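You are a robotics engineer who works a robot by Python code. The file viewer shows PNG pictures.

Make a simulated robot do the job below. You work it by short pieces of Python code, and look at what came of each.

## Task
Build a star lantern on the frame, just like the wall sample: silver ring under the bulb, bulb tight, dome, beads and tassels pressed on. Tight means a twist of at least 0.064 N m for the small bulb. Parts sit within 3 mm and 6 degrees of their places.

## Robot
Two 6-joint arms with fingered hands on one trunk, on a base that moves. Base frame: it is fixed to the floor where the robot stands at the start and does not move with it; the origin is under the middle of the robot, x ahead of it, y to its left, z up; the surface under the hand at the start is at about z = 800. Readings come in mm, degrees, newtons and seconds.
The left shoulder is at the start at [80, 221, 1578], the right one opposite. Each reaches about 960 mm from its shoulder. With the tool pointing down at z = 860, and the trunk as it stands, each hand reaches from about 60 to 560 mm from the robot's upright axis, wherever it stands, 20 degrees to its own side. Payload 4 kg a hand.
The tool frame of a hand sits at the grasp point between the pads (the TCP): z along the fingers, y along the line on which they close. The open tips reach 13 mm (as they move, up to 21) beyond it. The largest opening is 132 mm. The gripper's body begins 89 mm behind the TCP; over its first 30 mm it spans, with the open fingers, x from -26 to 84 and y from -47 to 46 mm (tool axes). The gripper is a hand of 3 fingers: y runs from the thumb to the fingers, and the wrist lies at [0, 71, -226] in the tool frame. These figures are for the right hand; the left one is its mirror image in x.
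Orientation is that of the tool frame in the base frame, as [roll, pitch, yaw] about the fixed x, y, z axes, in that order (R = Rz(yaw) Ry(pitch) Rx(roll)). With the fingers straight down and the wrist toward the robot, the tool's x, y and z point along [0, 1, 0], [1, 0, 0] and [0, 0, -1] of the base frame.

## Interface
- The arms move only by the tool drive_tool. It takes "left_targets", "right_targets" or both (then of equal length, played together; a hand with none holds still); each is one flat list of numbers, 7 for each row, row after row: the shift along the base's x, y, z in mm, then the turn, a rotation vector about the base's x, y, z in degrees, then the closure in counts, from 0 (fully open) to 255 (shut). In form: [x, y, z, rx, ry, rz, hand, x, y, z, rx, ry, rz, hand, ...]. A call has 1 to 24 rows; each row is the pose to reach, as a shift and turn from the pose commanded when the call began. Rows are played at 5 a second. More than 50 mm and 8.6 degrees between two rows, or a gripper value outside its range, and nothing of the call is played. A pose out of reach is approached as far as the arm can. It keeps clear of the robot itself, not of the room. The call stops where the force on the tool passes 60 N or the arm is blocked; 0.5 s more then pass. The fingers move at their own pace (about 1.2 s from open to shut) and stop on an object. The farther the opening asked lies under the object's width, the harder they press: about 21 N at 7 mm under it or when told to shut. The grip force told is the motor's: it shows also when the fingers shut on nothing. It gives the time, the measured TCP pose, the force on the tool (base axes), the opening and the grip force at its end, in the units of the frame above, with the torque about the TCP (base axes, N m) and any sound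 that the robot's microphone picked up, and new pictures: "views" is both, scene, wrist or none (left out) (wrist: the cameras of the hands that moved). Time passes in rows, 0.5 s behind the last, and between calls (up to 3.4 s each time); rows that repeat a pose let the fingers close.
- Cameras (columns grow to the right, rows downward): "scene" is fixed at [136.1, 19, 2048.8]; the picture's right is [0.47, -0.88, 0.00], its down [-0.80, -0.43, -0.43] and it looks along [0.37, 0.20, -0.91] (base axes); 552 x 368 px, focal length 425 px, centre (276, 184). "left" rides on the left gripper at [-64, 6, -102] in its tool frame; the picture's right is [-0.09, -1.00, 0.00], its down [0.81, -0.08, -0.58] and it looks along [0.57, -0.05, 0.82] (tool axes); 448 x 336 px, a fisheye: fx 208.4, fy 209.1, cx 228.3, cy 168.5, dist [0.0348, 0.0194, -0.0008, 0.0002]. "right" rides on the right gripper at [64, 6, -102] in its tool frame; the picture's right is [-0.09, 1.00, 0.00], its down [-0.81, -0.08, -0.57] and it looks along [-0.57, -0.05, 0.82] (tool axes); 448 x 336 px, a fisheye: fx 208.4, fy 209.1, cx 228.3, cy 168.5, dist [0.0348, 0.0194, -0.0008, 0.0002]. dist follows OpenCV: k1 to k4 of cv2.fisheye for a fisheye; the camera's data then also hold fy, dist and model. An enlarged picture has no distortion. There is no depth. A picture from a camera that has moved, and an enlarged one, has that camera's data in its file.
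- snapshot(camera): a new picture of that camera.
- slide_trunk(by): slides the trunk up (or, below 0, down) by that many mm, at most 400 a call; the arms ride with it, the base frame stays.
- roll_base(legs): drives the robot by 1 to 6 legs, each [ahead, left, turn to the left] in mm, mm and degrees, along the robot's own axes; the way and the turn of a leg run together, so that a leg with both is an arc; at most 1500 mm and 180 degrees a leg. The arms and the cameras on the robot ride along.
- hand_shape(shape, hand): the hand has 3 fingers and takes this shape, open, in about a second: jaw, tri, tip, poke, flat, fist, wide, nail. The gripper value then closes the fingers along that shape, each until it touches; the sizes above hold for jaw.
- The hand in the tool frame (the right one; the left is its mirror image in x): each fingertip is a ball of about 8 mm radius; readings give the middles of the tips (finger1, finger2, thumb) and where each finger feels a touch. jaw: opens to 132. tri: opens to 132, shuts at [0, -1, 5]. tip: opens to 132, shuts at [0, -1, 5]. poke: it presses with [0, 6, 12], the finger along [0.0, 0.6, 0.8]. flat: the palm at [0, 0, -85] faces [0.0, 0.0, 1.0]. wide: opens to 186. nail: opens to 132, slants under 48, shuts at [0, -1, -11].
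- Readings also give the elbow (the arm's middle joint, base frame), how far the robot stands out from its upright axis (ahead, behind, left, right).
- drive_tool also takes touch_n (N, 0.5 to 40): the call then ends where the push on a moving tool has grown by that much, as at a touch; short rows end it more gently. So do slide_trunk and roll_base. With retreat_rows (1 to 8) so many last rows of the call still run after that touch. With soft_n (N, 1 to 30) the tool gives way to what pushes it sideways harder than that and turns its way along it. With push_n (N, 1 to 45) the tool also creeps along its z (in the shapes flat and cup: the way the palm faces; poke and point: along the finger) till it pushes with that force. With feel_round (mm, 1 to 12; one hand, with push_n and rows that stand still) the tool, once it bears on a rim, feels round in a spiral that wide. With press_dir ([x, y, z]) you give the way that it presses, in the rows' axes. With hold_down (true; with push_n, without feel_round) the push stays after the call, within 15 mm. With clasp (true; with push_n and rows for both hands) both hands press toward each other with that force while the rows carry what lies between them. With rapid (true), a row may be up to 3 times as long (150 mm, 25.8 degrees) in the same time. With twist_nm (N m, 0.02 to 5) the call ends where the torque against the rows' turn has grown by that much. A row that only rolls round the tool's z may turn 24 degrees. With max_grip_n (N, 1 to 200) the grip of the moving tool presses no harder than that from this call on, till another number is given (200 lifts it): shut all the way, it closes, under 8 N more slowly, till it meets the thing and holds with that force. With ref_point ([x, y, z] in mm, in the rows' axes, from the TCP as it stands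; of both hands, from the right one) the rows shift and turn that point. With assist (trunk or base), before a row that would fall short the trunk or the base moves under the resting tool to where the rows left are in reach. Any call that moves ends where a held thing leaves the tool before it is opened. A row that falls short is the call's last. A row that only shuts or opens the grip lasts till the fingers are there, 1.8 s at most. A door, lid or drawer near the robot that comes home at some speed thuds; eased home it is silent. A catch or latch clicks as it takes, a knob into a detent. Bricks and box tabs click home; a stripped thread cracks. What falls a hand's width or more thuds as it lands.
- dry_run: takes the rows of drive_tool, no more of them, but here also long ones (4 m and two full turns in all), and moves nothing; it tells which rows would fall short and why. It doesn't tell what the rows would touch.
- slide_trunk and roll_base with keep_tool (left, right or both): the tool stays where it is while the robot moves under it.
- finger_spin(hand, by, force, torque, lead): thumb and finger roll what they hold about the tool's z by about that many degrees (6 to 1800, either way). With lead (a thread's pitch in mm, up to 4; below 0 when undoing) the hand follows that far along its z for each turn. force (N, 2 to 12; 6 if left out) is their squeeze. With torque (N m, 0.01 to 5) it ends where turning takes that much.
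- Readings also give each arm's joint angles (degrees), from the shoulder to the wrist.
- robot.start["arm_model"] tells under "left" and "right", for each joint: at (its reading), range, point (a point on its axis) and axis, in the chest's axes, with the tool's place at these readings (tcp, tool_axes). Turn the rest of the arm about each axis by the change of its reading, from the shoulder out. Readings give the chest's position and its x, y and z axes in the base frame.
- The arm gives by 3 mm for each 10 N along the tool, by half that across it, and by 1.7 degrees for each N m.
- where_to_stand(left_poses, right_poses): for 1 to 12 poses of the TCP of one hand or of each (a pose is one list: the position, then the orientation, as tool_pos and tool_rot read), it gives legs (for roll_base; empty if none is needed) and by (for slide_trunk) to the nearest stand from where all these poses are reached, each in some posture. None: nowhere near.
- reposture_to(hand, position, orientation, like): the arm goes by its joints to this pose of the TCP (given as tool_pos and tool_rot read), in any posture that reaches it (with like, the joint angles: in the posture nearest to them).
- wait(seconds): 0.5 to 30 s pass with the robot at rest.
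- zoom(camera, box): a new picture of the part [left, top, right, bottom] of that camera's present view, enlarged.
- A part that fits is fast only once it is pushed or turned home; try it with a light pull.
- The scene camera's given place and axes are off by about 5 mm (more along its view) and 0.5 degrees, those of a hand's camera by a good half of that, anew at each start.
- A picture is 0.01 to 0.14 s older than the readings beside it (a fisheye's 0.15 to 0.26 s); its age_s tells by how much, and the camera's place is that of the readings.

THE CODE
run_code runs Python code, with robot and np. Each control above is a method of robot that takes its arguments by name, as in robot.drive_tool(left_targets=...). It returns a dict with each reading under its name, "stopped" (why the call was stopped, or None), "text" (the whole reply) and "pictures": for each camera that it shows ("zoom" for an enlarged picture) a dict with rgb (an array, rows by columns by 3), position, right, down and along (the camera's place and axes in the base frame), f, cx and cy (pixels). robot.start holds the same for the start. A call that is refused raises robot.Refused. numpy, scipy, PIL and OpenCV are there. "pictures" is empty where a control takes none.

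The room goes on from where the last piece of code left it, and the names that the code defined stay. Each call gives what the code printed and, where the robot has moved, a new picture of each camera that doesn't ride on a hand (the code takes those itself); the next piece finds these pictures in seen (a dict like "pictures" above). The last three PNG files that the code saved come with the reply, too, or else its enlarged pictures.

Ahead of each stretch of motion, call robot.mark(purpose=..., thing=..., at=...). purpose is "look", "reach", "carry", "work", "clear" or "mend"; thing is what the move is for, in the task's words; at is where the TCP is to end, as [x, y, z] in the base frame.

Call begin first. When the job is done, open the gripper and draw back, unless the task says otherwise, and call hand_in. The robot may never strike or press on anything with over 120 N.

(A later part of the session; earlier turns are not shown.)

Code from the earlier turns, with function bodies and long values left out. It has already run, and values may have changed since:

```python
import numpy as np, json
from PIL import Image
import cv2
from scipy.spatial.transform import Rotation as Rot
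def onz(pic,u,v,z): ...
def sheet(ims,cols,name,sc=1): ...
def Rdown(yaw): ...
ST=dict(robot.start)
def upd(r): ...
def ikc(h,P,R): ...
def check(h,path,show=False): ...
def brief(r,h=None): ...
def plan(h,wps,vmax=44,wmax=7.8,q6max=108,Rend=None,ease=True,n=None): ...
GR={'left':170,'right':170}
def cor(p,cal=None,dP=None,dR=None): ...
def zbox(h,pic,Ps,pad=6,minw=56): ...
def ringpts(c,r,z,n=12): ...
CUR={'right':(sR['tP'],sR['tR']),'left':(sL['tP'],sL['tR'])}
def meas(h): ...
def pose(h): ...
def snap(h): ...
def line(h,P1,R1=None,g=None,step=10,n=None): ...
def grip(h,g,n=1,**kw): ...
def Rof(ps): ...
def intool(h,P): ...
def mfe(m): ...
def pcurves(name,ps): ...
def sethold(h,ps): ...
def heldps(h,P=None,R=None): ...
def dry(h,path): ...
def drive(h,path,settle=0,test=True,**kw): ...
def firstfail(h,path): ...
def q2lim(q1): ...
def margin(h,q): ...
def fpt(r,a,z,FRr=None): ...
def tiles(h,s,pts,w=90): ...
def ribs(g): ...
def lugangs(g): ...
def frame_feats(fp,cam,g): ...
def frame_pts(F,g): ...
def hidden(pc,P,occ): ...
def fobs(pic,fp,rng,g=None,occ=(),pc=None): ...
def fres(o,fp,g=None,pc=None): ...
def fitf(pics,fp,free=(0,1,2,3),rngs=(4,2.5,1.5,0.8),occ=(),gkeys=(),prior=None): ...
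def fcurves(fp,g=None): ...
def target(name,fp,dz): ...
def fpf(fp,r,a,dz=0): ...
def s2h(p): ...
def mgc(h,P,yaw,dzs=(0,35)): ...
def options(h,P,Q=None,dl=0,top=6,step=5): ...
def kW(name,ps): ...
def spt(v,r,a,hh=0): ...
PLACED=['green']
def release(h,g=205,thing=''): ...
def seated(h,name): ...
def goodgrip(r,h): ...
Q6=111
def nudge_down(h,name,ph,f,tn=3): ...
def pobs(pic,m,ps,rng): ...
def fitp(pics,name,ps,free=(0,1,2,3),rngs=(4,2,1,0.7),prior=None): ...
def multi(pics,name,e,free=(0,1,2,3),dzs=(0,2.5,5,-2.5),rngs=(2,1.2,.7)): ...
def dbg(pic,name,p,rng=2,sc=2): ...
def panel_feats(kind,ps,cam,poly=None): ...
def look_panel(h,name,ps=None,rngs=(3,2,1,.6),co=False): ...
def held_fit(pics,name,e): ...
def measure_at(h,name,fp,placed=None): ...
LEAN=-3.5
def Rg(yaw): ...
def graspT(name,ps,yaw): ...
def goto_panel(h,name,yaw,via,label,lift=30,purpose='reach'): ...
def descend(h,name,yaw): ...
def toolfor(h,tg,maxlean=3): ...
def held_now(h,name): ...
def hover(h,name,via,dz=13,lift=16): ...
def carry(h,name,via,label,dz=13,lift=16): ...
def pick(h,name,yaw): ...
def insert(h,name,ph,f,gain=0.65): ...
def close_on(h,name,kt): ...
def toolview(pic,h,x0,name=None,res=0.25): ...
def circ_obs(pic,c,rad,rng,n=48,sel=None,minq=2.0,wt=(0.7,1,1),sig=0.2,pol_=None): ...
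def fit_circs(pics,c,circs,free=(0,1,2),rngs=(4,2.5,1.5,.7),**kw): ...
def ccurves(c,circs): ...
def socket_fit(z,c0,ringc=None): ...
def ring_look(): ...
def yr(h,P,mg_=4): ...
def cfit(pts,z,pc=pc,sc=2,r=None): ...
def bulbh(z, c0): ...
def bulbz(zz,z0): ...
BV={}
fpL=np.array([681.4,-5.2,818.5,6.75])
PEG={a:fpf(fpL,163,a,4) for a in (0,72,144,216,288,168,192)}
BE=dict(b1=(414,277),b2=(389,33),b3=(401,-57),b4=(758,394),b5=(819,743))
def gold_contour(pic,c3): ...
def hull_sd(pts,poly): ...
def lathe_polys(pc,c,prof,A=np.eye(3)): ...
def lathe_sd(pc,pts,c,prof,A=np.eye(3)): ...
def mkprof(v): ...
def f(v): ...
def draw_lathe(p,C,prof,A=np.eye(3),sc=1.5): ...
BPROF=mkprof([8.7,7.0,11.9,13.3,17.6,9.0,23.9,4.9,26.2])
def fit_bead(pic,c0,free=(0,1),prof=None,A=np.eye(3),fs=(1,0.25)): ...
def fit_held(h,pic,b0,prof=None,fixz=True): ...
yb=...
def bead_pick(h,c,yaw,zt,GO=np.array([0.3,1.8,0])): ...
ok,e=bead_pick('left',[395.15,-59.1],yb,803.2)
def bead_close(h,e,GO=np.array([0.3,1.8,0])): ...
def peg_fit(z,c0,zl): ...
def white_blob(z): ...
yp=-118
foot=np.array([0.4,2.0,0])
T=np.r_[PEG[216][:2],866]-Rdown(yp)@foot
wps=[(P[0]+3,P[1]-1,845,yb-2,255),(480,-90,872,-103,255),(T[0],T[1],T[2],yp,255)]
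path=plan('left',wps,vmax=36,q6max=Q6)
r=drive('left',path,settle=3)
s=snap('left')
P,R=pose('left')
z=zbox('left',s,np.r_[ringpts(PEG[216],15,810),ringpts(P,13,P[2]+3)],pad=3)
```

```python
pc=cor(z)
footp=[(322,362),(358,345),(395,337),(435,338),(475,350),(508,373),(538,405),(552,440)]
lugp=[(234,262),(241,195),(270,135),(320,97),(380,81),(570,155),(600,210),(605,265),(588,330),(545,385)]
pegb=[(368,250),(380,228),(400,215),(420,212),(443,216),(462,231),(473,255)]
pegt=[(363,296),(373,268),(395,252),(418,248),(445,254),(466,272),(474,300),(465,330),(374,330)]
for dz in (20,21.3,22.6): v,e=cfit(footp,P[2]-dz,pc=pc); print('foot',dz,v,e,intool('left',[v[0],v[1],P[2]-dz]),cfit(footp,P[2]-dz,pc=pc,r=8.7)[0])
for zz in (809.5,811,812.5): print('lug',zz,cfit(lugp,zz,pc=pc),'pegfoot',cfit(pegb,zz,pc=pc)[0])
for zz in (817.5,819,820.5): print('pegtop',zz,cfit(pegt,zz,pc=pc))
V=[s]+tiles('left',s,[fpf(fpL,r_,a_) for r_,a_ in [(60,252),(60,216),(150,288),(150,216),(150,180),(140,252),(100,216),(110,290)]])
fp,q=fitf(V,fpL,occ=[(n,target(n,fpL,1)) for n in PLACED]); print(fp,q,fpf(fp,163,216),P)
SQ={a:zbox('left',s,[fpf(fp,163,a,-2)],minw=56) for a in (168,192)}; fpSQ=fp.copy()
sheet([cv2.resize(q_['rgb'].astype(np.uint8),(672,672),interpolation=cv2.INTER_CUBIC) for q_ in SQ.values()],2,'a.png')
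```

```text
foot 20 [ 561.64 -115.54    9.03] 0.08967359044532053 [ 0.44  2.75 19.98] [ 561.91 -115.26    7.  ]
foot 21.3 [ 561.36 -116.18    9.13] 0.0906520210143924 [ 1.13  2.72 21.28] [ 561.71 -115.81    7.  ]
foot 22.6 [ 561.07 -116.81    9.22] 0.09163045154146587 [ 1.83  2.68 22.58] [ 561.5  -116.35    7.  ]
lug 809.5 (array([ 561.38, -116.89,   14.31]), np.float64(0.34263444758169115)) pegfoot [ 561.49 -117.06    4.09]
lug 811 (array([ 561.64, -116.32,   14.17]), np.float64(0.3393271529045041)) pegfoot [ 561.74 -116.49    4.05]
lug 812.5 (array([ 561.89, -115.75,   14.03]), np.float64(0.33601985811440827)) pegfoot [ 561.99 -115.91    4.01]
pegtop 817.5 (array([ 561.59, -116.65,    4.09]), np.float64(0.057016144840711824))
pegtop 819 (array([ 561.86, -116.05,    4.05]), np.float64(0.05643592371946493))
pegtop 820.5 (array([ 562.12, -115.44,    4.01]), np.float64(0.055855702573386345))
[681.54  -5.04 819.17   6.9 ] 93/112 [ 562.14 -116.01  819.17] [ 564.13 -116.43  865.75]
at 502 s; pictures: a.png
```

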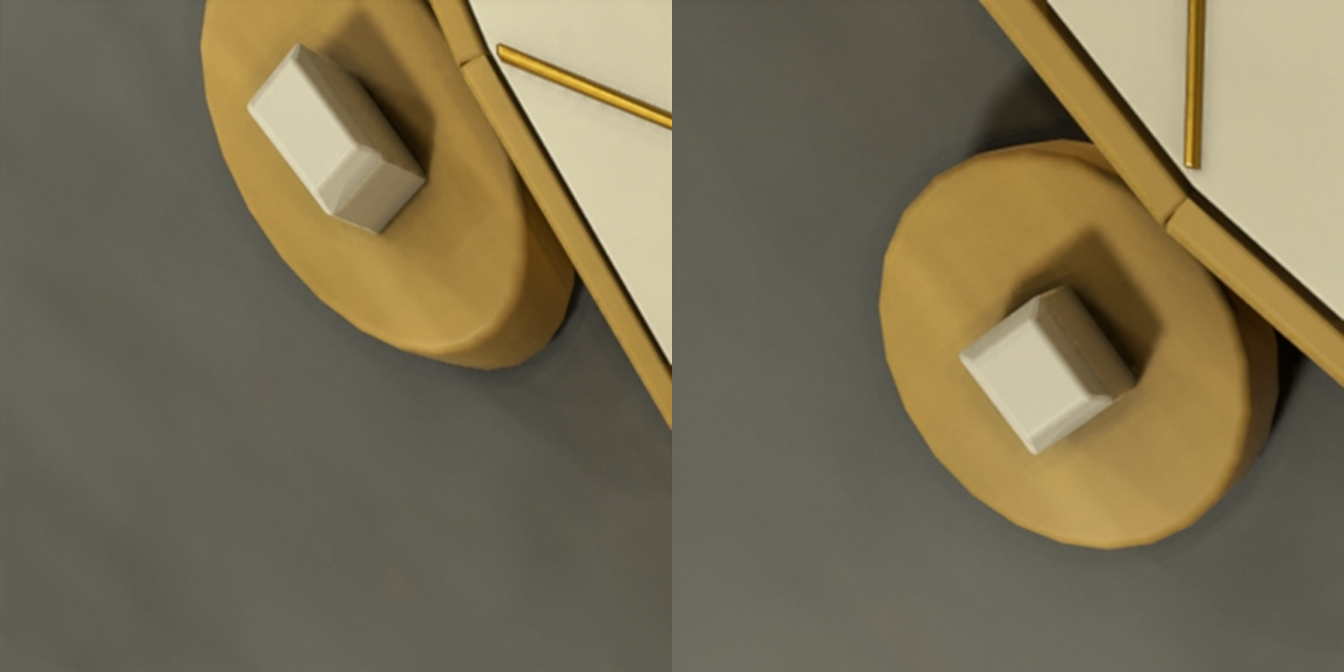

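```python
def peg_down(h,d,zseat,thing='bead',R1=None):
    P,R=pose(h); R=R if R1 is None else R1
    robot.mark(purpose='carry',thing=thing,at=[P[0]+d[0],P[1]+d[1],zseat])
    zs_=list(np.linspace(P[2],zseat+11,max(int(round((P[2]-zseat-11)/5)),1)+1)[1:])+list(np.arange(zseat+8.5,zseat-4,-2.5))
    r=drive(h,[(np.r_[P[:2]+d,zz],R,255) for zz in zs_],touch_n=3.5); brief(r,h)
    gap=r[h+'_tool_pos'][2]-zseat; print('above seat',gap); return r,gap
def peg_press(h,F=17,thing='bead',n=7):
    P,R=meas(h); robot.mark(purpose='work',thing=thing,at=(P-[0,0,2]).tolist())
    r=upd(robot.drive_tool(**{h+'_targets':[0,0,0,0,0,0,255]*n},push_n=F)); brief(r,h); CUR[h]=meas(h); return r
def peg_pull(h,up=9.7):
    r=upd(robot.drive_tool(**{h+'_targets':[0,0,up/2,0,0,0,255]+[0,0,up,0,0,0,255]*3})); brief(r,h); CUR[h]=meas(h); return r
def peg_pic(h,c,name='a.png'):
    s=snap(h); P,R=pose(h); z2=zbox(h,s,np.r_[ringpts(c,15,806),ringpts(P,13,P[2]+3)],pad=3)
    Image.fromarray(z2['rgb'].astype(np.uint8)).resize((672,672),Image.BICUBIC).save(name); return z2
r,gap=peg_down('left',np.array([0.4,0.1]),833.8)
if gap<4.5:
    r=peg_press('left')
    if 'snap' in r['text']: r=peg_pull('left')
z2=peg_pic('left',PEG[216])
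```

```text
left pos [565.1, -116.0, 834.8] rot [-179.7, 0.1, -117.8] F [1.1, 0.7, 2.4] T [0.01, 0.03, 0.01] w 16.3 gf 17.5
STOPPED: stopped in row 9 (left hand): the force on the tool changed by as much as was asked; the commanded pose now lies on the row's line, as far along as the tool got
  | left_touch: [[-8.4, 11.0, 5.7], [8.1, 11.4, 4.9], [-0.1, -8.2, 3.1]]
  | left joints allow a turn about the tool's z of: [30.0, -20.0]
  | stopped in row 9 (left hand): the force on the tool changed by as much as was asked; the commanded pose now lies on the row's line, as far along as the tool got
above seat 1.0
left pos [566.1, -116.7, 831.3] rot [-179.7, 0.3, -117.7] F [1.7, 5.2, 16.9] T [0.05, 0.03, -0.01] w 17.3 gf 16.8
  | left_mean force: [1.9, 4.11, 14.3]
  | left_touch: [[-7.4, 10.7, 4.8], [8.3, 11.5, 4.6], [0.2, -9.2, 2.4]]
  | right_mean force: [-0.1, -0.06, 0.12]
  | left joints allow a turn about the tool's z of: [30.0, -10.0]
  | heard: snap
left pos [563.8, -114.6, 837.4] rot [-179.7, 0.3, -117.8] F [0.0, 0.5, -3.3] T [-0.04, 0.04, -0.01] w 16.2 gf 17.4
  | left_mean force: [0.46, 0.35, -2.75]
  | left_touch: [[-8.6, 10.6, 5.6], [8.0, 10.8, 4.3], [0.7, -10.0, 3.2]]
  | right_mean force: [-0.43, -0.31, -0.4]
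  | left joints allow a turn about the tool's z of: [30.0, -20.0]
at 507 s; pictures: scene, a.png
```

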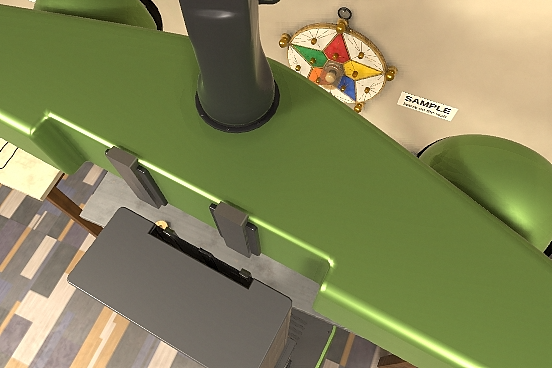

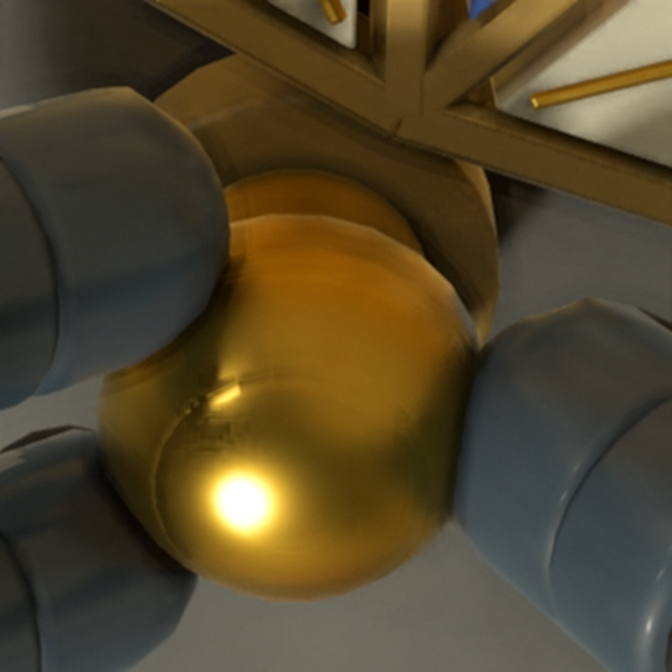

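```python
ch0=list(ST['chest position']); print(ch0)
pts={'b1':(411,274,822),'b4':(752,390,824),'b5':(806,735,824),'tas1':(452,265,822),'tas2':(843,373,824),'P0':(*PEG[0][:2],833),'P72':(*PEG[72][:2],833),'P288':(*PEG[288][:2],833),'P168':(*PEG[168][:2],833),'P192':(*PEG[192][:2],833)}
for cz in (1583,1520,1460,1400):
    ST['chest position']=[ch0[0],ch0[1],cz]; print('--- chest',cz)
    for n,p in pts.items():
        print('  %-5s L: %-70s R: %s'%(n,yr('left',p),yr('right',p)))
ST['chest position']=ch0
```

```text
[275.0, 150.2, 1582.1]
--- chest 1583
  b1    L: yaw -125..-170 (q7 -92..92)                                            R: yaw -20..-165 (q7 -157..-19) yaw 145..0 (q7 19..156)
  b4    L: yaw -80..-95 (q7 -164..161)                                            R: -
  b5    L: -                                                                      R: -
  tas1  L: yaw -120..20 (q7 -119..-16) yaw 70..-150 (q7 16..121)                  R: yaw -25..-175 (q7 -161..-17) yaw 140..-10 (q7 18..164)
  tas2  L: yaw -80..-15 (q7 -157..-70) yaw -165..-100 (q7 69..154)                R: -
  P0    L: -                                                                      R: yaw -90..-155 (q7 -157..-72) yaw 0..-70 (q7 66..157)
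  P72   L: yaw -110..-130 (q7 -157..159)                                          R: yaw -65..150 (q7 -164..-19) yaw 95..-50 (q7 19..163)
  P288  L: -                                                                      R: yaw -110..-95 (q7 -161..166)
  P168  L: yaw -145..-165 (q7 -159..157)                                          R: yaw -70..160 (q7 -159..-31) yaw 75..-55 (q7 29..150)
  P192  L: yaw -150..-45 (q7 -163..-45) yaw 90..-165 (q7 45..163)                 R: yaw -95..135 (q7 -144..-28) yaw 55..25 (q7 28..47) yaw -75..-75 (q7 145..145)
--- chest 1520
  b1    L: yaw -95..-30 (q7 -74..-39) yaw 95..160 (q7 39..74)                     R: yaw -20..-130 (q7 -161..-52) yaw 110..0 (q7 52..161)
  b4    L: yaw -75..40 (q7 -159..-46) yaw 150..-95 (q7 49..165)                   R: -
  b5    L: yaw -40..0 (q7 -157..-93) yaw -100..-60 (q7 96..161)                   R: -
  tas1  L: yaw -110..-20 (q7 -110..-44) yaw 105..-165 (q7 42..105)                R: yaw -25..-135 (q7 -165..-54) yaw 105..-5 (q7 51..158)
  tas2  L: yaw -80..45 (q7 -163..-34) yaw 140..-100 (q7 37..161)                  R: -
  P0    L: yaw -115..-90 (q7 -156..-110) yaw -160..-135 (q7 112..159)             R: yaw -90..150 (q7 -162..-38) yaw 50..-70 (q7 39..162)
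  P72   L: yaw -110..5 (q7 -162..-48) yaw 115..-130 (q7 49..163)                  R: yaw -70..175 (q7 -159..-47) yaw 65..-50 (q7 50..166)
  P288  L: -                                                                      R: yaw -110..135 (q7 -165..-50) yaw 20..-90 (q7 52..160)
  P168  L: yaw -145..-35 (q7 -163..-53) yaw 85..-165 (q7 53..162)                 R: yaw -70..-175 (q7 -163..-53) yaw 50..-55 (q7 51..156)
  P192  L: yaw -145..-25 (q7 -158..-40) yaw 70..-165 (q7 40..167)                 R: yaw -90..165 (q7 -165..-53) yaw -75..-80 (q7 152..166)
--- chest 1460
  b1    L: yaw -80..-50 (q7 -71..-54) yaw 115..145 (q7 54..71)                    R: yaw -20..-115 (q7 -164..-70) yaw 95..0 (q7 70..164)
  b4    L: yaw -75..20 (q7 -162..-69) yaw 165..-100 (q7 68..160)                  R: yaw -50..-105 (q7 -164..-91) yaw 25..-30 (q7 88..161)
  b5    L: yaw -40..40 (q7 -162..-68) yaw -140..-60 (q7 71..165)                  R: -
  tas1  L: yaw -90..-35 (q7 -95..-59) yaw 125..-180 (q7 59..96)                   R: yaw -25..-120 (q7 -167..-72) yaw 85..-5 (q7 73..161)
  tas2  L: yaw -80..30 (q7 -166..-56) yaw 150..-100 (q7 55..164)                  R: -
  P0    L: yaw -115..-50 (q7 -162..-82) yaw 160..-135 (q7 83..165)                R: yaw -90..165 (q7 -165..-60) yaw 35..-70 (q7 60..165)
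  P72   L: yaw -110..-15 (q7 -164..-71) yaw 135..-130 (q7 71..166)                R: yaw -70..-165 (q7 -162..-69) yaw 50..-45 (q7 69..161)
  P288  L: yaw -135..-115 (q7 -165..-128) yaw -170..-150 (q7 128..165)            R: yaw -110..155 (q7 -167..-72) yaw 5..-90 (q7 70..163)
  P168  L: yaw -145..-50 (q7 -165..-71) yaw 100..-165 (q7 71..164)                R: yaw -70..-160 (q7 -165..-69) yaw 35..-55 (q7 67..159)
  P192  L: yaw -145..-45 (q7 -161..-64) yaw 90..-170 (q7 64..161)                 R: yaw -95..-180 (q7 -155..-68)
--- chest 1400
  b1    L: yaw -70..-65 (q7 -71..-68) yaw 130..135 (q7 68..71)                    R: yaw -20..-100 (q7 -166..-88) yaw 80..0 (q7 88..166)
  b4    L: yaw -75..5 (q7 -164..-87) yaw -180..-100 (q7 86..162)                  R: yaw -55..-140 (q7 -160..-66) yaw 55..-30 (q7 70..164)
  b5    L: yaw -40..70 (q7 -165..-51) yaw -175..-65 (q7 48..161)                  R: -
  tas1  L: yaw -80..-50 (q7 -93..-73) yaw 140..170 (q7 74..94)                    R: yaw -30..-105 (q7 -161..-89) yaw 75..-5 (q7 87..163)
  tas2  L: yaw -75..10 (q7 -161..-79) yaw 170..-100 (q7 78..166)                  R: yaw -60..-100 (q7 -161..-105) yaw 5..-35 (q7 105..160)
  P0    L: yaw -115..-20 (q7 -165..-64) yaw 125..-135 (q7 59..167)                R: yaw -90..-180 (q7 -167..-80) yaw 20..-70 (q7 80..167)
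  P72   L: yaw -110..-30 (q7 -166..-89) yaw 150..-135 (q7 90..161)                R: yaw -70..-150 (q7 -164..-88) yaw 35..-45 (q7 87..163)
  P288  L: yaw -130..-75 (q7 -161..-91) yaw 150..-155 (q7 91..161)                R: yaw -115..170 (q7 -162..-91) yaw -10..-90 (q7 89..165)
  P168  L: yaw -145..-65 (q7 -167..-90) yaw 115..-165 (q7 89..166)                R: yaw -75..-145 (q7 -157..-85) yaw 20..-55 (q7 83..162)
  P192  L: yaw -145..-60 (q7 -164..-83) yaw 105..-170 (q7 83..164)                R: yaw -110..-170 (q7 -132..-81)
at 507 s; pictures: none, as the robot has not moved
```

```python
def let_go(h,thing,g=205):
    P,R=meas(h); robot.mark(purpose='clear',thing=thing,at=[P[0],P[1],P[2]+30])
    r=upd(robot.drive_tool(**{h+'_targets':[0,0,-0.9,0,0,0,g]})); GR[h]=g; CUR[h]=meas(h); brief(r,h); return r
BE['b4']=(755,392); yb=-55
P,R=meas('left'); CUR['left']=(P,R); g0=GR['left']; GR['left']=205
wps=[(P[0],P[1],856,-118,200),(P[0]+6,P[1]+25,890,-113,190),(640,130,930,-85,175),(BE['b4'][0]+1,BE['b4'][1]+1,938,yb,170)]
path=plan('left',wps,vmax=44,q6max=Q6); print(check('left',path),dry('left',path)); GR['left']=g0
let_go('left','bead')
path=plan('left',wps,vmax=44,q6max=Q6)
robot.mark(purpose='reach',thing='bead',at=[*BE['b4'],825])
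r=drive('left',path); brief(r,'left')
r=upd(robot.slide_trunk(by=-80,keep_tool='right')); brief(r); print(r['chest position']); CUR['left']=meas('left'); CUR['right']=meas('right')
s=snap('left'); z=zbox('left',s,np.r_[ringpts(BE['b4'],18,804),ringpts(BE['b4'],18,832)])
c,q=fit_bead(z,[*BE['b4'],804]); print(c,q, fit_bead(z,c,free=(0,1,2)))
Image.fromarray(s['rgb'].astype(np.uint8)).resize((896,672)).save('a.png'); Image.fromarray(draw_lathe(z,c,BPROF,sc=1.5)).save('b.png')
```

```text
n=15 margin=35.6 maxdq=14.6 maxtilt=0 (True, 'every row is in reach')
left pos [563.8, -116.0, 836.3] rot [-179.7, 0.3, -117.8] F [0.5, 0.3, 0.2] T [0.03, 0.03, 0.0] w 25.5 gf 0.1
  | left joints allow a turn about the tool's z of: [30.0, -20.0]
left pos [754.9, 396.0, 938.1] rot [179.9, -0.3, -54.9] F [0.1, 0.0, 0.4] T [0.02, 0.04, -0.02] w 43.0 gf 0.1
  | left joints allow a turn about the tool's z of: [20.0, -100.0]
left pos [756.3, 396.9, 859.3] rot [179.9, -0.3, -55.0] F [-0.1, -0.8, 0.0] T [0.04, 0.03, 0.0] w 43.0 gf 0.0
right pos [639.5, -290.6, 913.3] rot [-179.8, 0.2, -25.0] F [0.1, 1.0, 0.2] T [0.03, 0.04, 0.03] w 83.1 gf 0.1
[276.1, 151.8, 1501.9]
[748.5 391.  804. ] 99/183 (array([749.51, 389.29, 800.53]), '149/183')
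at 514 s; pictures: scene, a.png, b.png
```

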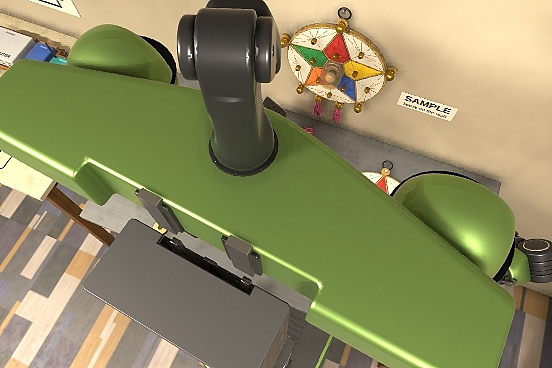

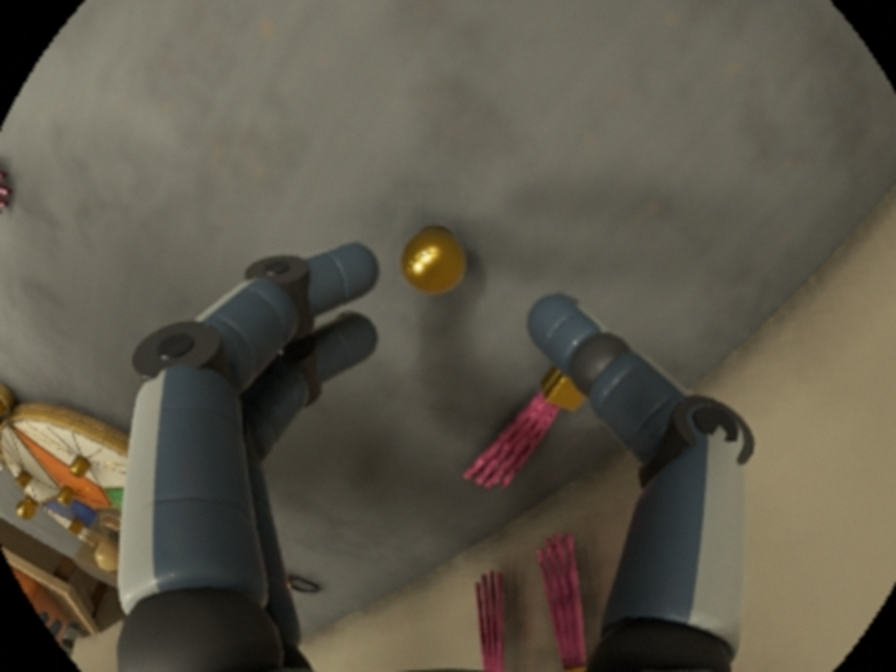

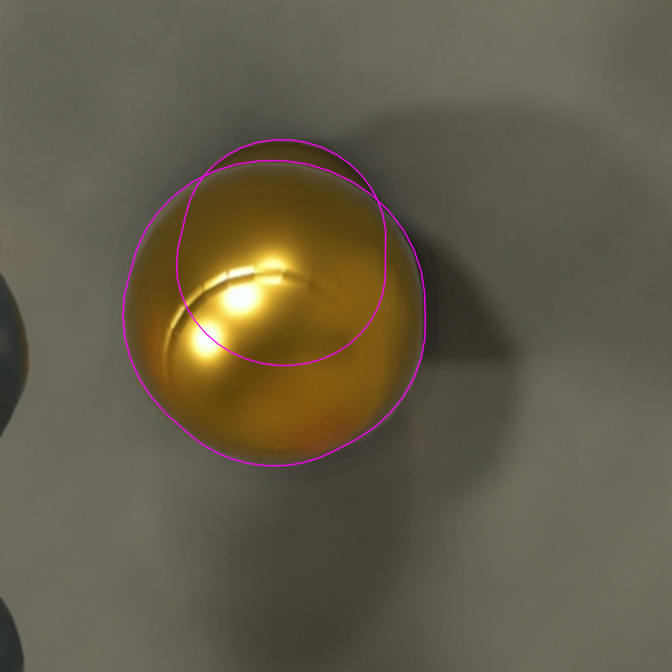

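```python
TV2=[zbox('left',s,[[843,373,804],[843,373,830],[866,283,804],[830,380,804],[860,380,804]],pad=8), zbox('left',s,[[843,373,815]],minw=56)]
ok,e=bead_pick('left',[749.0,390.2],yb,802.6)
if not ok and np.abs(e[:2]-[0.3,1.8]).max()<3.5 and 19<e[2]<22: bead_close('left',e)
s=snap('left'); TV2+=[zbox('left',s,[[843,373,804],[843,373,830],[866,283,804],[830,380,804],[860,380,804]],pad=8), zbox('left',s,[[843,373,815]],minw=56)]
sheet([cv2.resize(q_['rgb'].astype(np.uint8),(600,600),interpolation=cv2.INTER_CUBIC) for q_ in TV2],2,'b.png')
```

```text
left pos [749.1, 390.9, 821.7] rot [-179.8, -0.2, -55.1] F [0.5, 0.1, 0.1] T [-0.02, 0.0, 0.0] w 33.6 gf 0.0
  | left_mean force: [0.15, -0.08, -0.73]
  | right_mean force: [-0.02, -0.43, 0.16]
  | left joints allow a turn about the tool's z of: [20.0, -110.0]
[751.53 388.98 802.6 ] 175/251 [ 1.15  1.23 20.43]
[751.28 389.28 803.15] 174/251 [ 0.76  1.27 19.88]
left pos [751.6, 391.5, 821.7] rot [-179.8, -0.2, -55.1] F [-0.1, -0.2, -0.7] T [0.04, 0.0, -0.02] w 16.2 gf 11.6
  | left_mean force: [0.02, -0.02, 0.13]
  | left_touch: [[-8.2, 8.2, 5.0], [7.9, 10.1, 5.1], [0.7, -12.5, 3.9]]
  | right_mean force: [0.02, -0.05, 0.18]
  | left joints allow a turn about the tool's z of: [20.0, -110.0]
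[[-12.4, 12.0, 5.0], [11.1, 15.7, 5.3], [-0.4, -18.3, 2.4]]
held: foot in tool [ 0.42  0.7  20.15] band [1.69 0.96 4.71] tilt [ 1.07 -4.49] 157/240
at 517 s; pictures: scene, a.png, b.png
```

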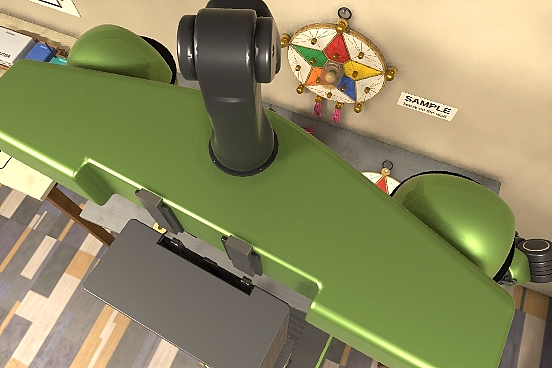

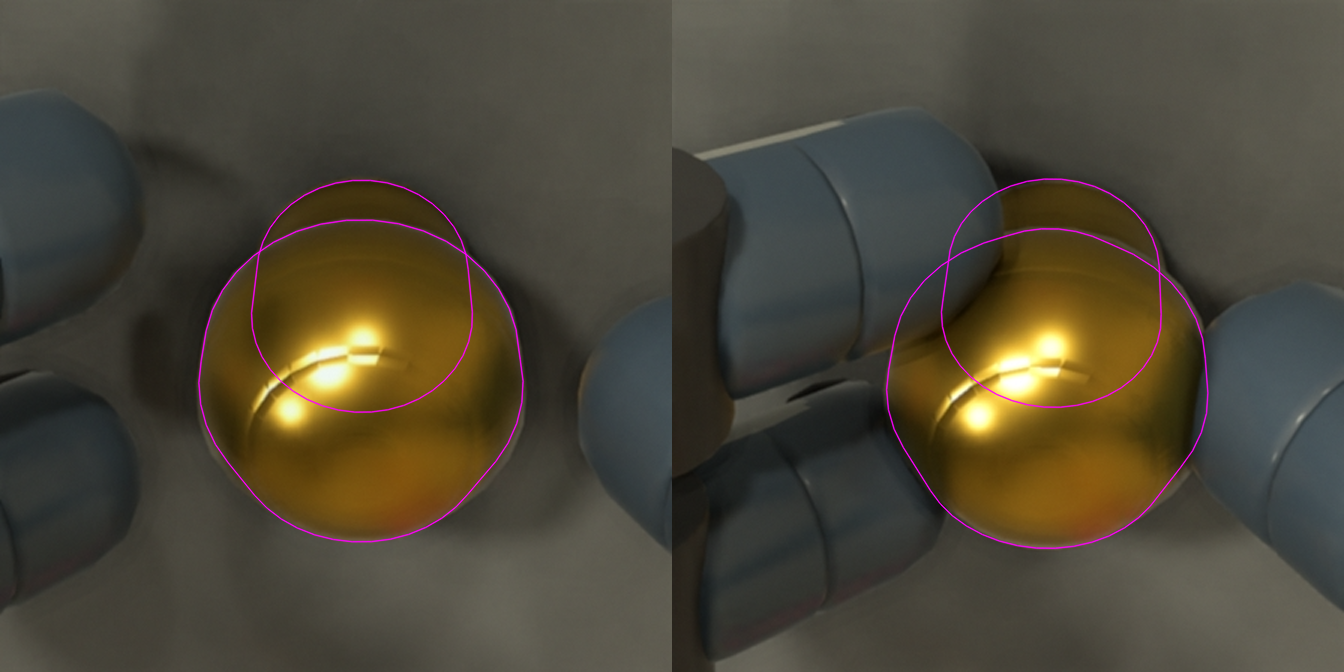

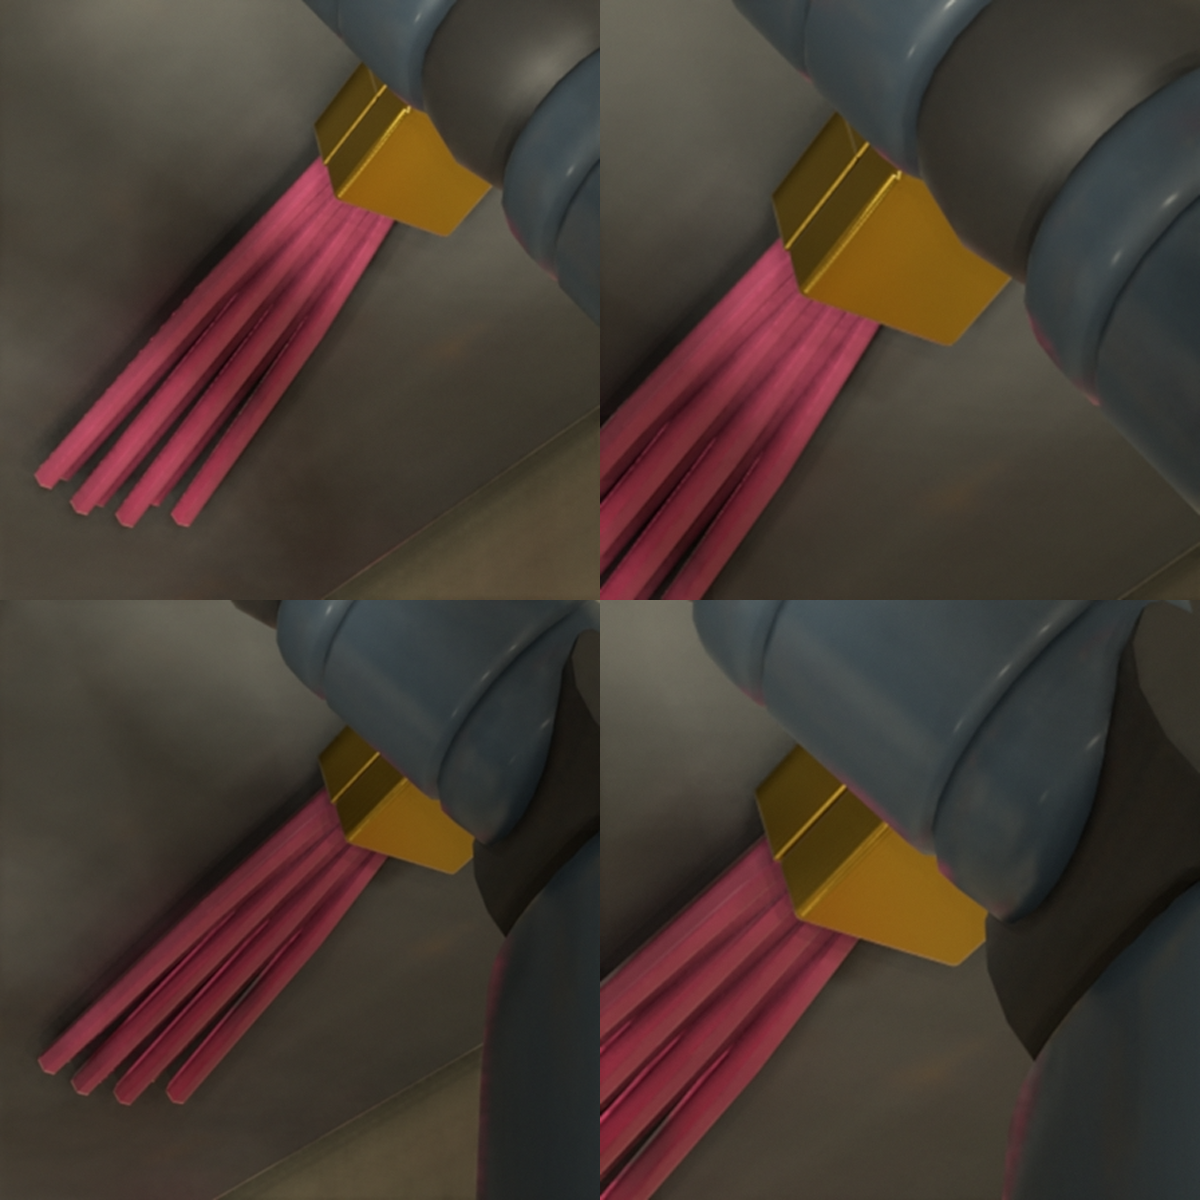

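```python
P,R=pose('left'); yp=-105; foot=np.array([0.6,1.0,0])
print(yr('left',[*PEG[72][:2],866]),yr('left',[*PEG[72][:2],830]))
T=np.r_[PEG[72][:2],865]-Rdown(yp)@foot
wps=[(P[0],P[1]-3,843,yb-2,255),(735,280,872,-80,255),(T[0],T[1],T[2],yp,255)]
path=plan('left',wps,vmax=38,q6max=Q6); print(check('left',path),dry('left',path+[(T-[0,0,40],Rdown(yp),255)]))
robot.mark(purpose='carry',thing='bead',at=[T[0],T[1],833])
r=drive('left',path,settle=3); brief(r,'left')
s=snap('left'); P,R=pose('left'); z=zbox('left',s,np.r_[ringpts(PEG[72],15,810),ringpts(P,13,P[2]+3)],pad=3)
Image.fromarray(z['rgb'].astype(np.uint8)).resize((896,896),Image.BICUBIC).save('b.png'); Image.fromarray(s['rgb'].astype(np.uint8)).resize((896,672)).save('a.png')
```

```text
yaw -110..-15 (q7 -164..-70) yaw 130..-130 (q7 67..166) yaw -110..0 (q7 -162..-54) yaw 120..-130 (q7 55..164)
n=8 margin=15.6 maxdq=5.3 maxtilt=0 (True, 'every row is in reach')
left pos [713.1, 153.9, 862.9] rot [-180.0, 0.6, -105.0] F [0.2, -0.2, 0.2] T [-0.03, 0.02, 0.01] w 17.2 gf 11.8
  | left_mean force: [0.02, -0.2, -0.38]
  | left_touch: [[-7.6, 7.9, 5.2], [7.7, 10.5, 4.1], [0.5, -12.4, 2.6]]
  | right_mean force: [0.03, 0.03, 0.01]
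  | left joints allow a turn about the tool's z of: [10.0, -110.0]
at 519 s; pictures: scene, b.png, a.png
```

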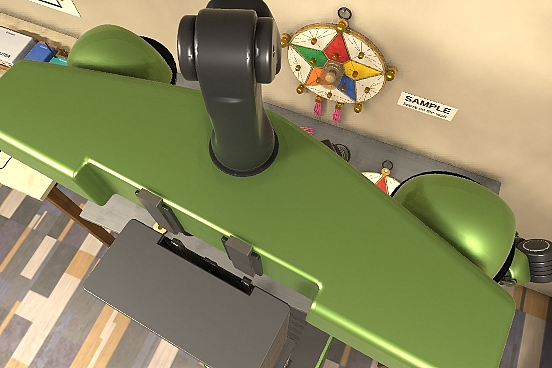

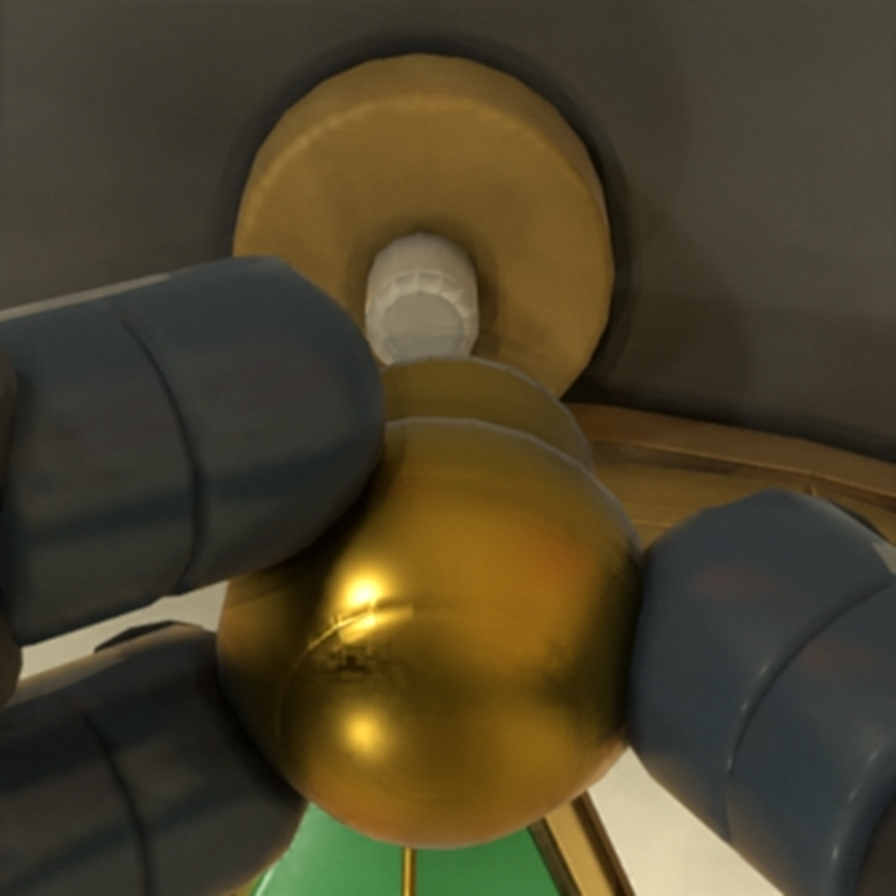

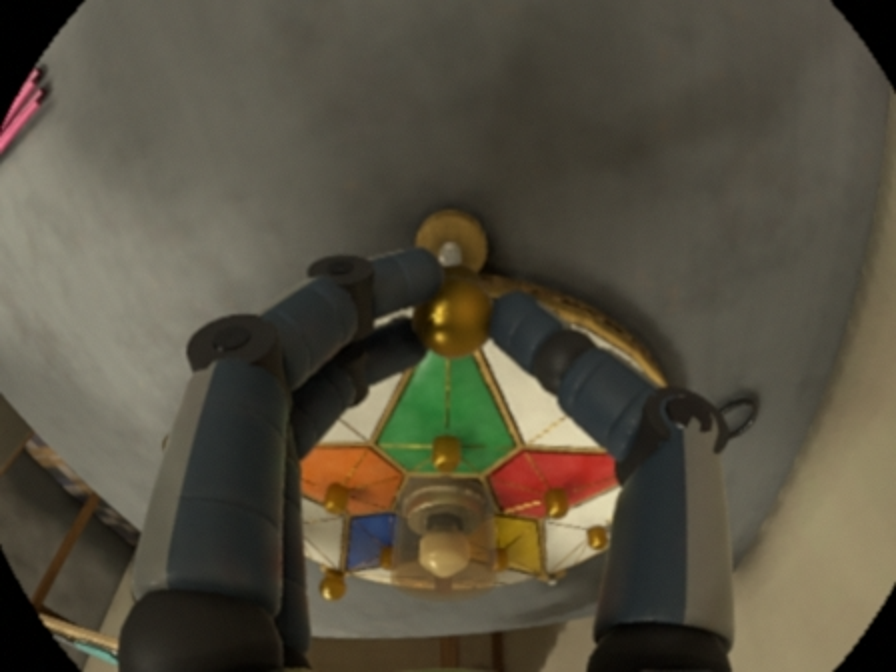

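```python
pc=cor(z)
footp=[(382,368),(415,358),(450,356),(490,362),(530,381),(562,408),(585,440),(594,470)]
lugp=[(234,262),(245,200),(285,142),(345,104),(422,92),(495,105),(560,148),(602,212),(614,275),(598,342),(560,398)]
pegb=[(370,270),(382,248),(402,236),(422,233),(445,237),(464,251),(475,272)]
pegt=[(365,315),(376,287),(398,272),(422,268),(447,273),(468,290),(479,320),(470,350),(378,348)]
for dz in (19,20.2,21.4): v,e=cfit(footp,P[2]-dz,pc=pc); print('foot',dz,v,e,intool('left',[v[0],v[1],P[2]-dz]),cfit(footp,P[2]-dz,pc=pc,r=8.8)[0])
for zz in (809.5,811,812.5): print('lug',zz,cfit(lugp,zz,pc=pc),'pegfoot',cfit(pegb,zz,pc=pc)[0])
for zz in (817.5,819,820.5): print('pegtop',zz,cfit(pegt,zz,pc=pc))
print(P)
```

```text
foot 19 [712.4  153.06   9.39] 0.05672413969290524 [ 1.47  0.24 18.99] [712.83 153.61   7.  ]
foot 20.2 [712.29 152.42   9.49] 0.05729889788347897 [ 2.13  0.18 20.19] [712.79 153.06   7.  ]
foot 21.4 [712.18 151.78   9.58] 0.057873656136189666 [ 2.78  0.12 21.38] [712.74 152.51   7.  ]
lug 809.5 (array([710.66, 152.6 ,  14.34]), np.float64(0.19944147799903789)) pegfoot [710.59 152.25   4.09]
lug 811 (array([710.79, 153.22,  14.2 ]), np.float64(0.19749627801150638)) pegfoot [710.71 152.87   4.05]
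lug 812.5 (array([710.91, 153.84,  14.06]), np.float64(0.1955510780685792)) pegfoot [710.84 153.5    4.01]
pegtop 817.5 (array([710.79, 152.86,   4.06]), np.float64(0.16445801685142003))
pegtop 819 (array([710.92, 153.51,   4.02]), np.float64(0.16276601046324624))
pegtop 820.5 (array([711.06, 154.16,   3.98]), np.float64(0.1610740040549148))
[713.01 154.28 863.86]
at 519 s; pictures: none, as the robot has not moved
```

```python
r,gap=peg_down('left',np.array([-1.55,0.7]),812.7+20.2)
if gap<4.5:
    r=peg_press('left')
    if 'snap' in r['text']: r=peg_pull('left')
z2=peg_pic('left',PEG[72])
```

```text
left pos [712.3, 155.0, 833.8] rot [179.9, 0.5, -104.9] F [-0.6, 0.8, 1.0] T [-0.03, -0.01, 0.01] w 16.6 gf 15.3
STOPPED: stopped in row 9 (left hand): the force on the tool changed by as much as was asked; the commanded pose now lies on the row's line, as far along as the tool got
  | left_touch: [[-7.8, 7.8, 4.7], [7.2, 9.4, 4.0], [0.4, -12.4, 2.9]]
  | left joints allow a turn about the tool's z of: [10.0, -130.0]
  | stopped in row 9 (left hand): the force on the tool changed by as much as was asked; the commanded pose now lies on the row's line, as far along as the tool got
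above seat 0.8999999999998636
left pos [714.3, 155.5, 830.6] rot [-179.7, 0.4, -104.9] F [0.0, 4.8, 14.4] T [0.05, 0.06, 0.02] w 18.0 gf 16.8
  | left_mean force: [-1.83, 3.14, 12.82]
  | left_touch: [[-8.2, 8.5, 3.9], [7.9, 10.0, 4.1], [0.7, -11.3, 2.8]]
  | right_mean force: [0.13, 0.06, -0.14]
  | left joints allow a turn about the tool's z of: [10.0, -140.0]
  | heard: snap
left pos [712.7, 154.4, 832.3] rot [179.8, 0.4, -104.9] F [1.6, 1.2, -3.5] T [0.0, 0.06, 0.06] w 17.6 gf 17.5
  | left_mean force: [1.63, 1.7, -2.24]
  | left_touch: [[-7.9, 7.7, 4.3], [8.2, 9.6, 5.0], [1.2, -12.1, 2.3]]
  | right_mean force: [0.12, -0.24, 0.36]
  | left joints allow a turn about the tool's z of: [10.0, -130.0]
at 524 s; pictures: scene, a.png
```

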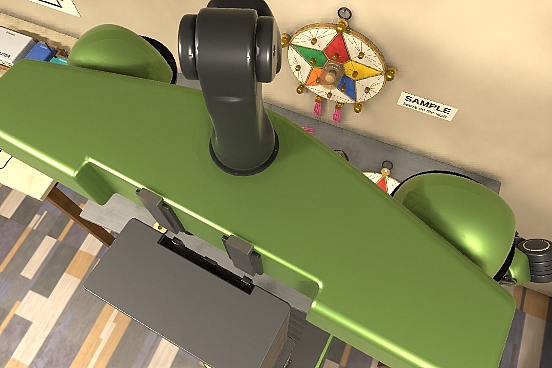

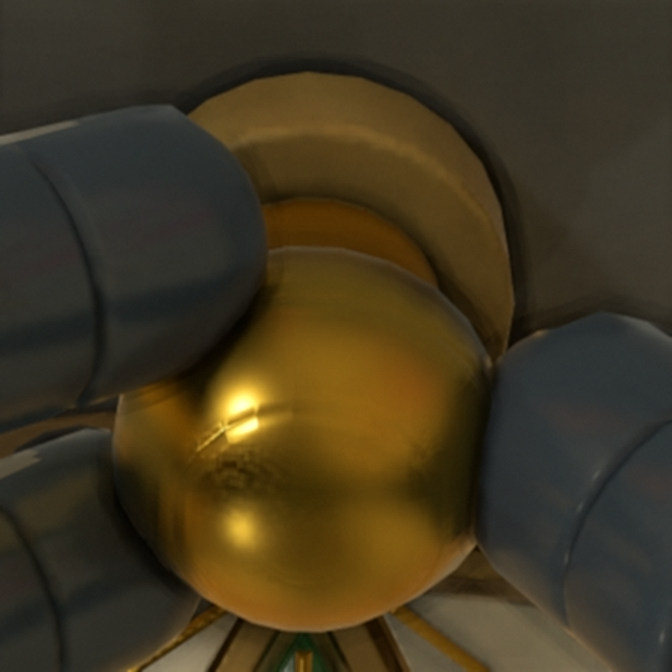

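```python
pc5=cor(BV['b5'][0])
for u,v in [(0,266),(250,310),(535,362),(672,287)]: print(onz(pc5,u/1.5,v/1.5,803))
print(yr('left',[806,735,824]),'|',yr('left',[806,735,860]))
print(yr('left',[*PEG[0][:2],830]),'|',yr('left',[*PEG[0][:2],866]))
def Rlean(yaw,l): return Rdown(yaw)@Rot.from_euler('x',l,degrees=True).as_matrix()
print(LEAN, Rlean(-90,5)@np.array([0,15,5.]),Rlean(-90,5)@np.array([0,-17,3.]))
for yy in (-95,-100,-105,-110):
    for l in (0,5): print(yy,l,ikc('left',np.r_[PEG[0][:2],830],Rlean(yy,l)))
```

```text
[875.83 679.93 803.  ]
[865.93 758.07 803.  ]
[854.75 856.   803.  ]
[793.51 852.18 803.  ]
yaw -40..15 (q7 -159..-83) yaw -115..-60 (q7 86..163) | yaw -40..35 (q7 -162..-73) yaw -140..-60 (q7 69..165)
yaw -115..-75 (q7 -158..-95) yaw -175..-135 (q7 98..161) | yaw -115..-55 (q7 -162..-85) yaw 160..-135 (q7 80..164)
-3.5 [-14.51  -0.    -6.29] [17.2   0.   -1.51]
-95 0 [ -39.47   33.58    0.     35.7   -34.42  -39.93 -124.33]
-95 5 [ -40.66   29.76    0.     41.05  -40.63  -39.19 -119.25]
-100 0 [ -38.92   32.52    0.     37.58  -30.36  -37.82 -132.02]
-100 5 [ -39.94   28.58    0.     43.05  -36.37  -36.45 -126.98]
-105 0 [ -38.33   31.67    0.     39.06  -25.64  -35.89 -140.25]
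-105 5 [ -39.18   27.63    0.     44.64  -31.2   -33.92 -135.48]
-110 0 [ -37.72   31.02    0.     40.19  -20.26  -34.24 -149.07]
-110 5 [ -38.37   26.9     0.     45.85  -25.03  -31.71 -144.9 ]
at 524 s; pictures: none, as the robot has not moved
```

```python
for yy in (-90,-95,-100): print(ikc('left',np.r_[PEG[0][:2],828],Rlean(yy,-4)))
yb=-14; LB=-4
let_go('left','bead'); P,R=pose('left')
wps=[(P[0],P[1]+1,852,-105,200),(P[0]+4,P[1]+30,878,-100,190),(750,450,890,-52,175),(797,700,872,-18,172),(802,735,858,yb,172)]
path=plan('left',wps,vmax=44,q6max=Q6,Rend=Rlean(yb,LB)); print(check('left',path),dry('left',path+[(np.array([806,735,822.]),Rlean(yb,LB),180)]))
robot.mark(purpose='reach',thing='bead',at=[806,735,824])
r=drive('left',path,settle=2); brief(r,'left')
s=snap('left'); z=zbox('left',s,np.r_[ringpts(BE['b5'],24,804),ringpts(BE['b5'],24,832)])
c,q=fit_bead(z,[*BE['b5'],803],fs=(4,1,0.25)); print(c,q, fit_bead(z,c,free=(0,1,2)))
Image.fromarray(s['rgb'].astype(np.uint8)).resize((896,672)).save('a.png'); Image.fromarray(draw_lathe(z,c,BPROF,sc=1.5)).save('b.png')
```

```text
[ -38.93   39.87    0.     24.52  -34.66  -40.34 -118.83]
[ -38.54   38.33    0.     27.45  -31.06  -38.84 -126.45]
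[ -38.12   37.18    0.     29.6   -27.09  -37.29 -134.26]
left pos [712.9, 153.9, 832.6] rot [179.9, 0.3, -104.8] F [1.1, -0.4, 0.0] T [0.0, -0.02, -0.02] w 21.5 gf 0.0
  | left_touch: [-, -, [1.5, -11.7, 2.6]]
  | left joints allow a turn about the tool's z of: [10.0, -130.0]
n=16 margin=16.3 maxdq=11.0 maxtilt=4 (True, 'every row is in reach')
left pos [800.6, 738.0, 859.0] rot [175.9, -0.1, -14.1] F [-0.5, -0.9, 0.4] T [-0.02, 0.01, 0.01] w 42.5 gf 0.0
  | left_mean force: [-0.03, 0.64, -0.08]
  | right_mean force: [-0.27, 0.32, -0.03]
  | left joints allow a turn about the tool's z of: [30.0, -50.0]
[811.74 738.05 803.  ] 121/183 (array([811.45, 738.11, 803.43]), '131/183')
at 530 s; pictures: scene, a.png, b.png
```

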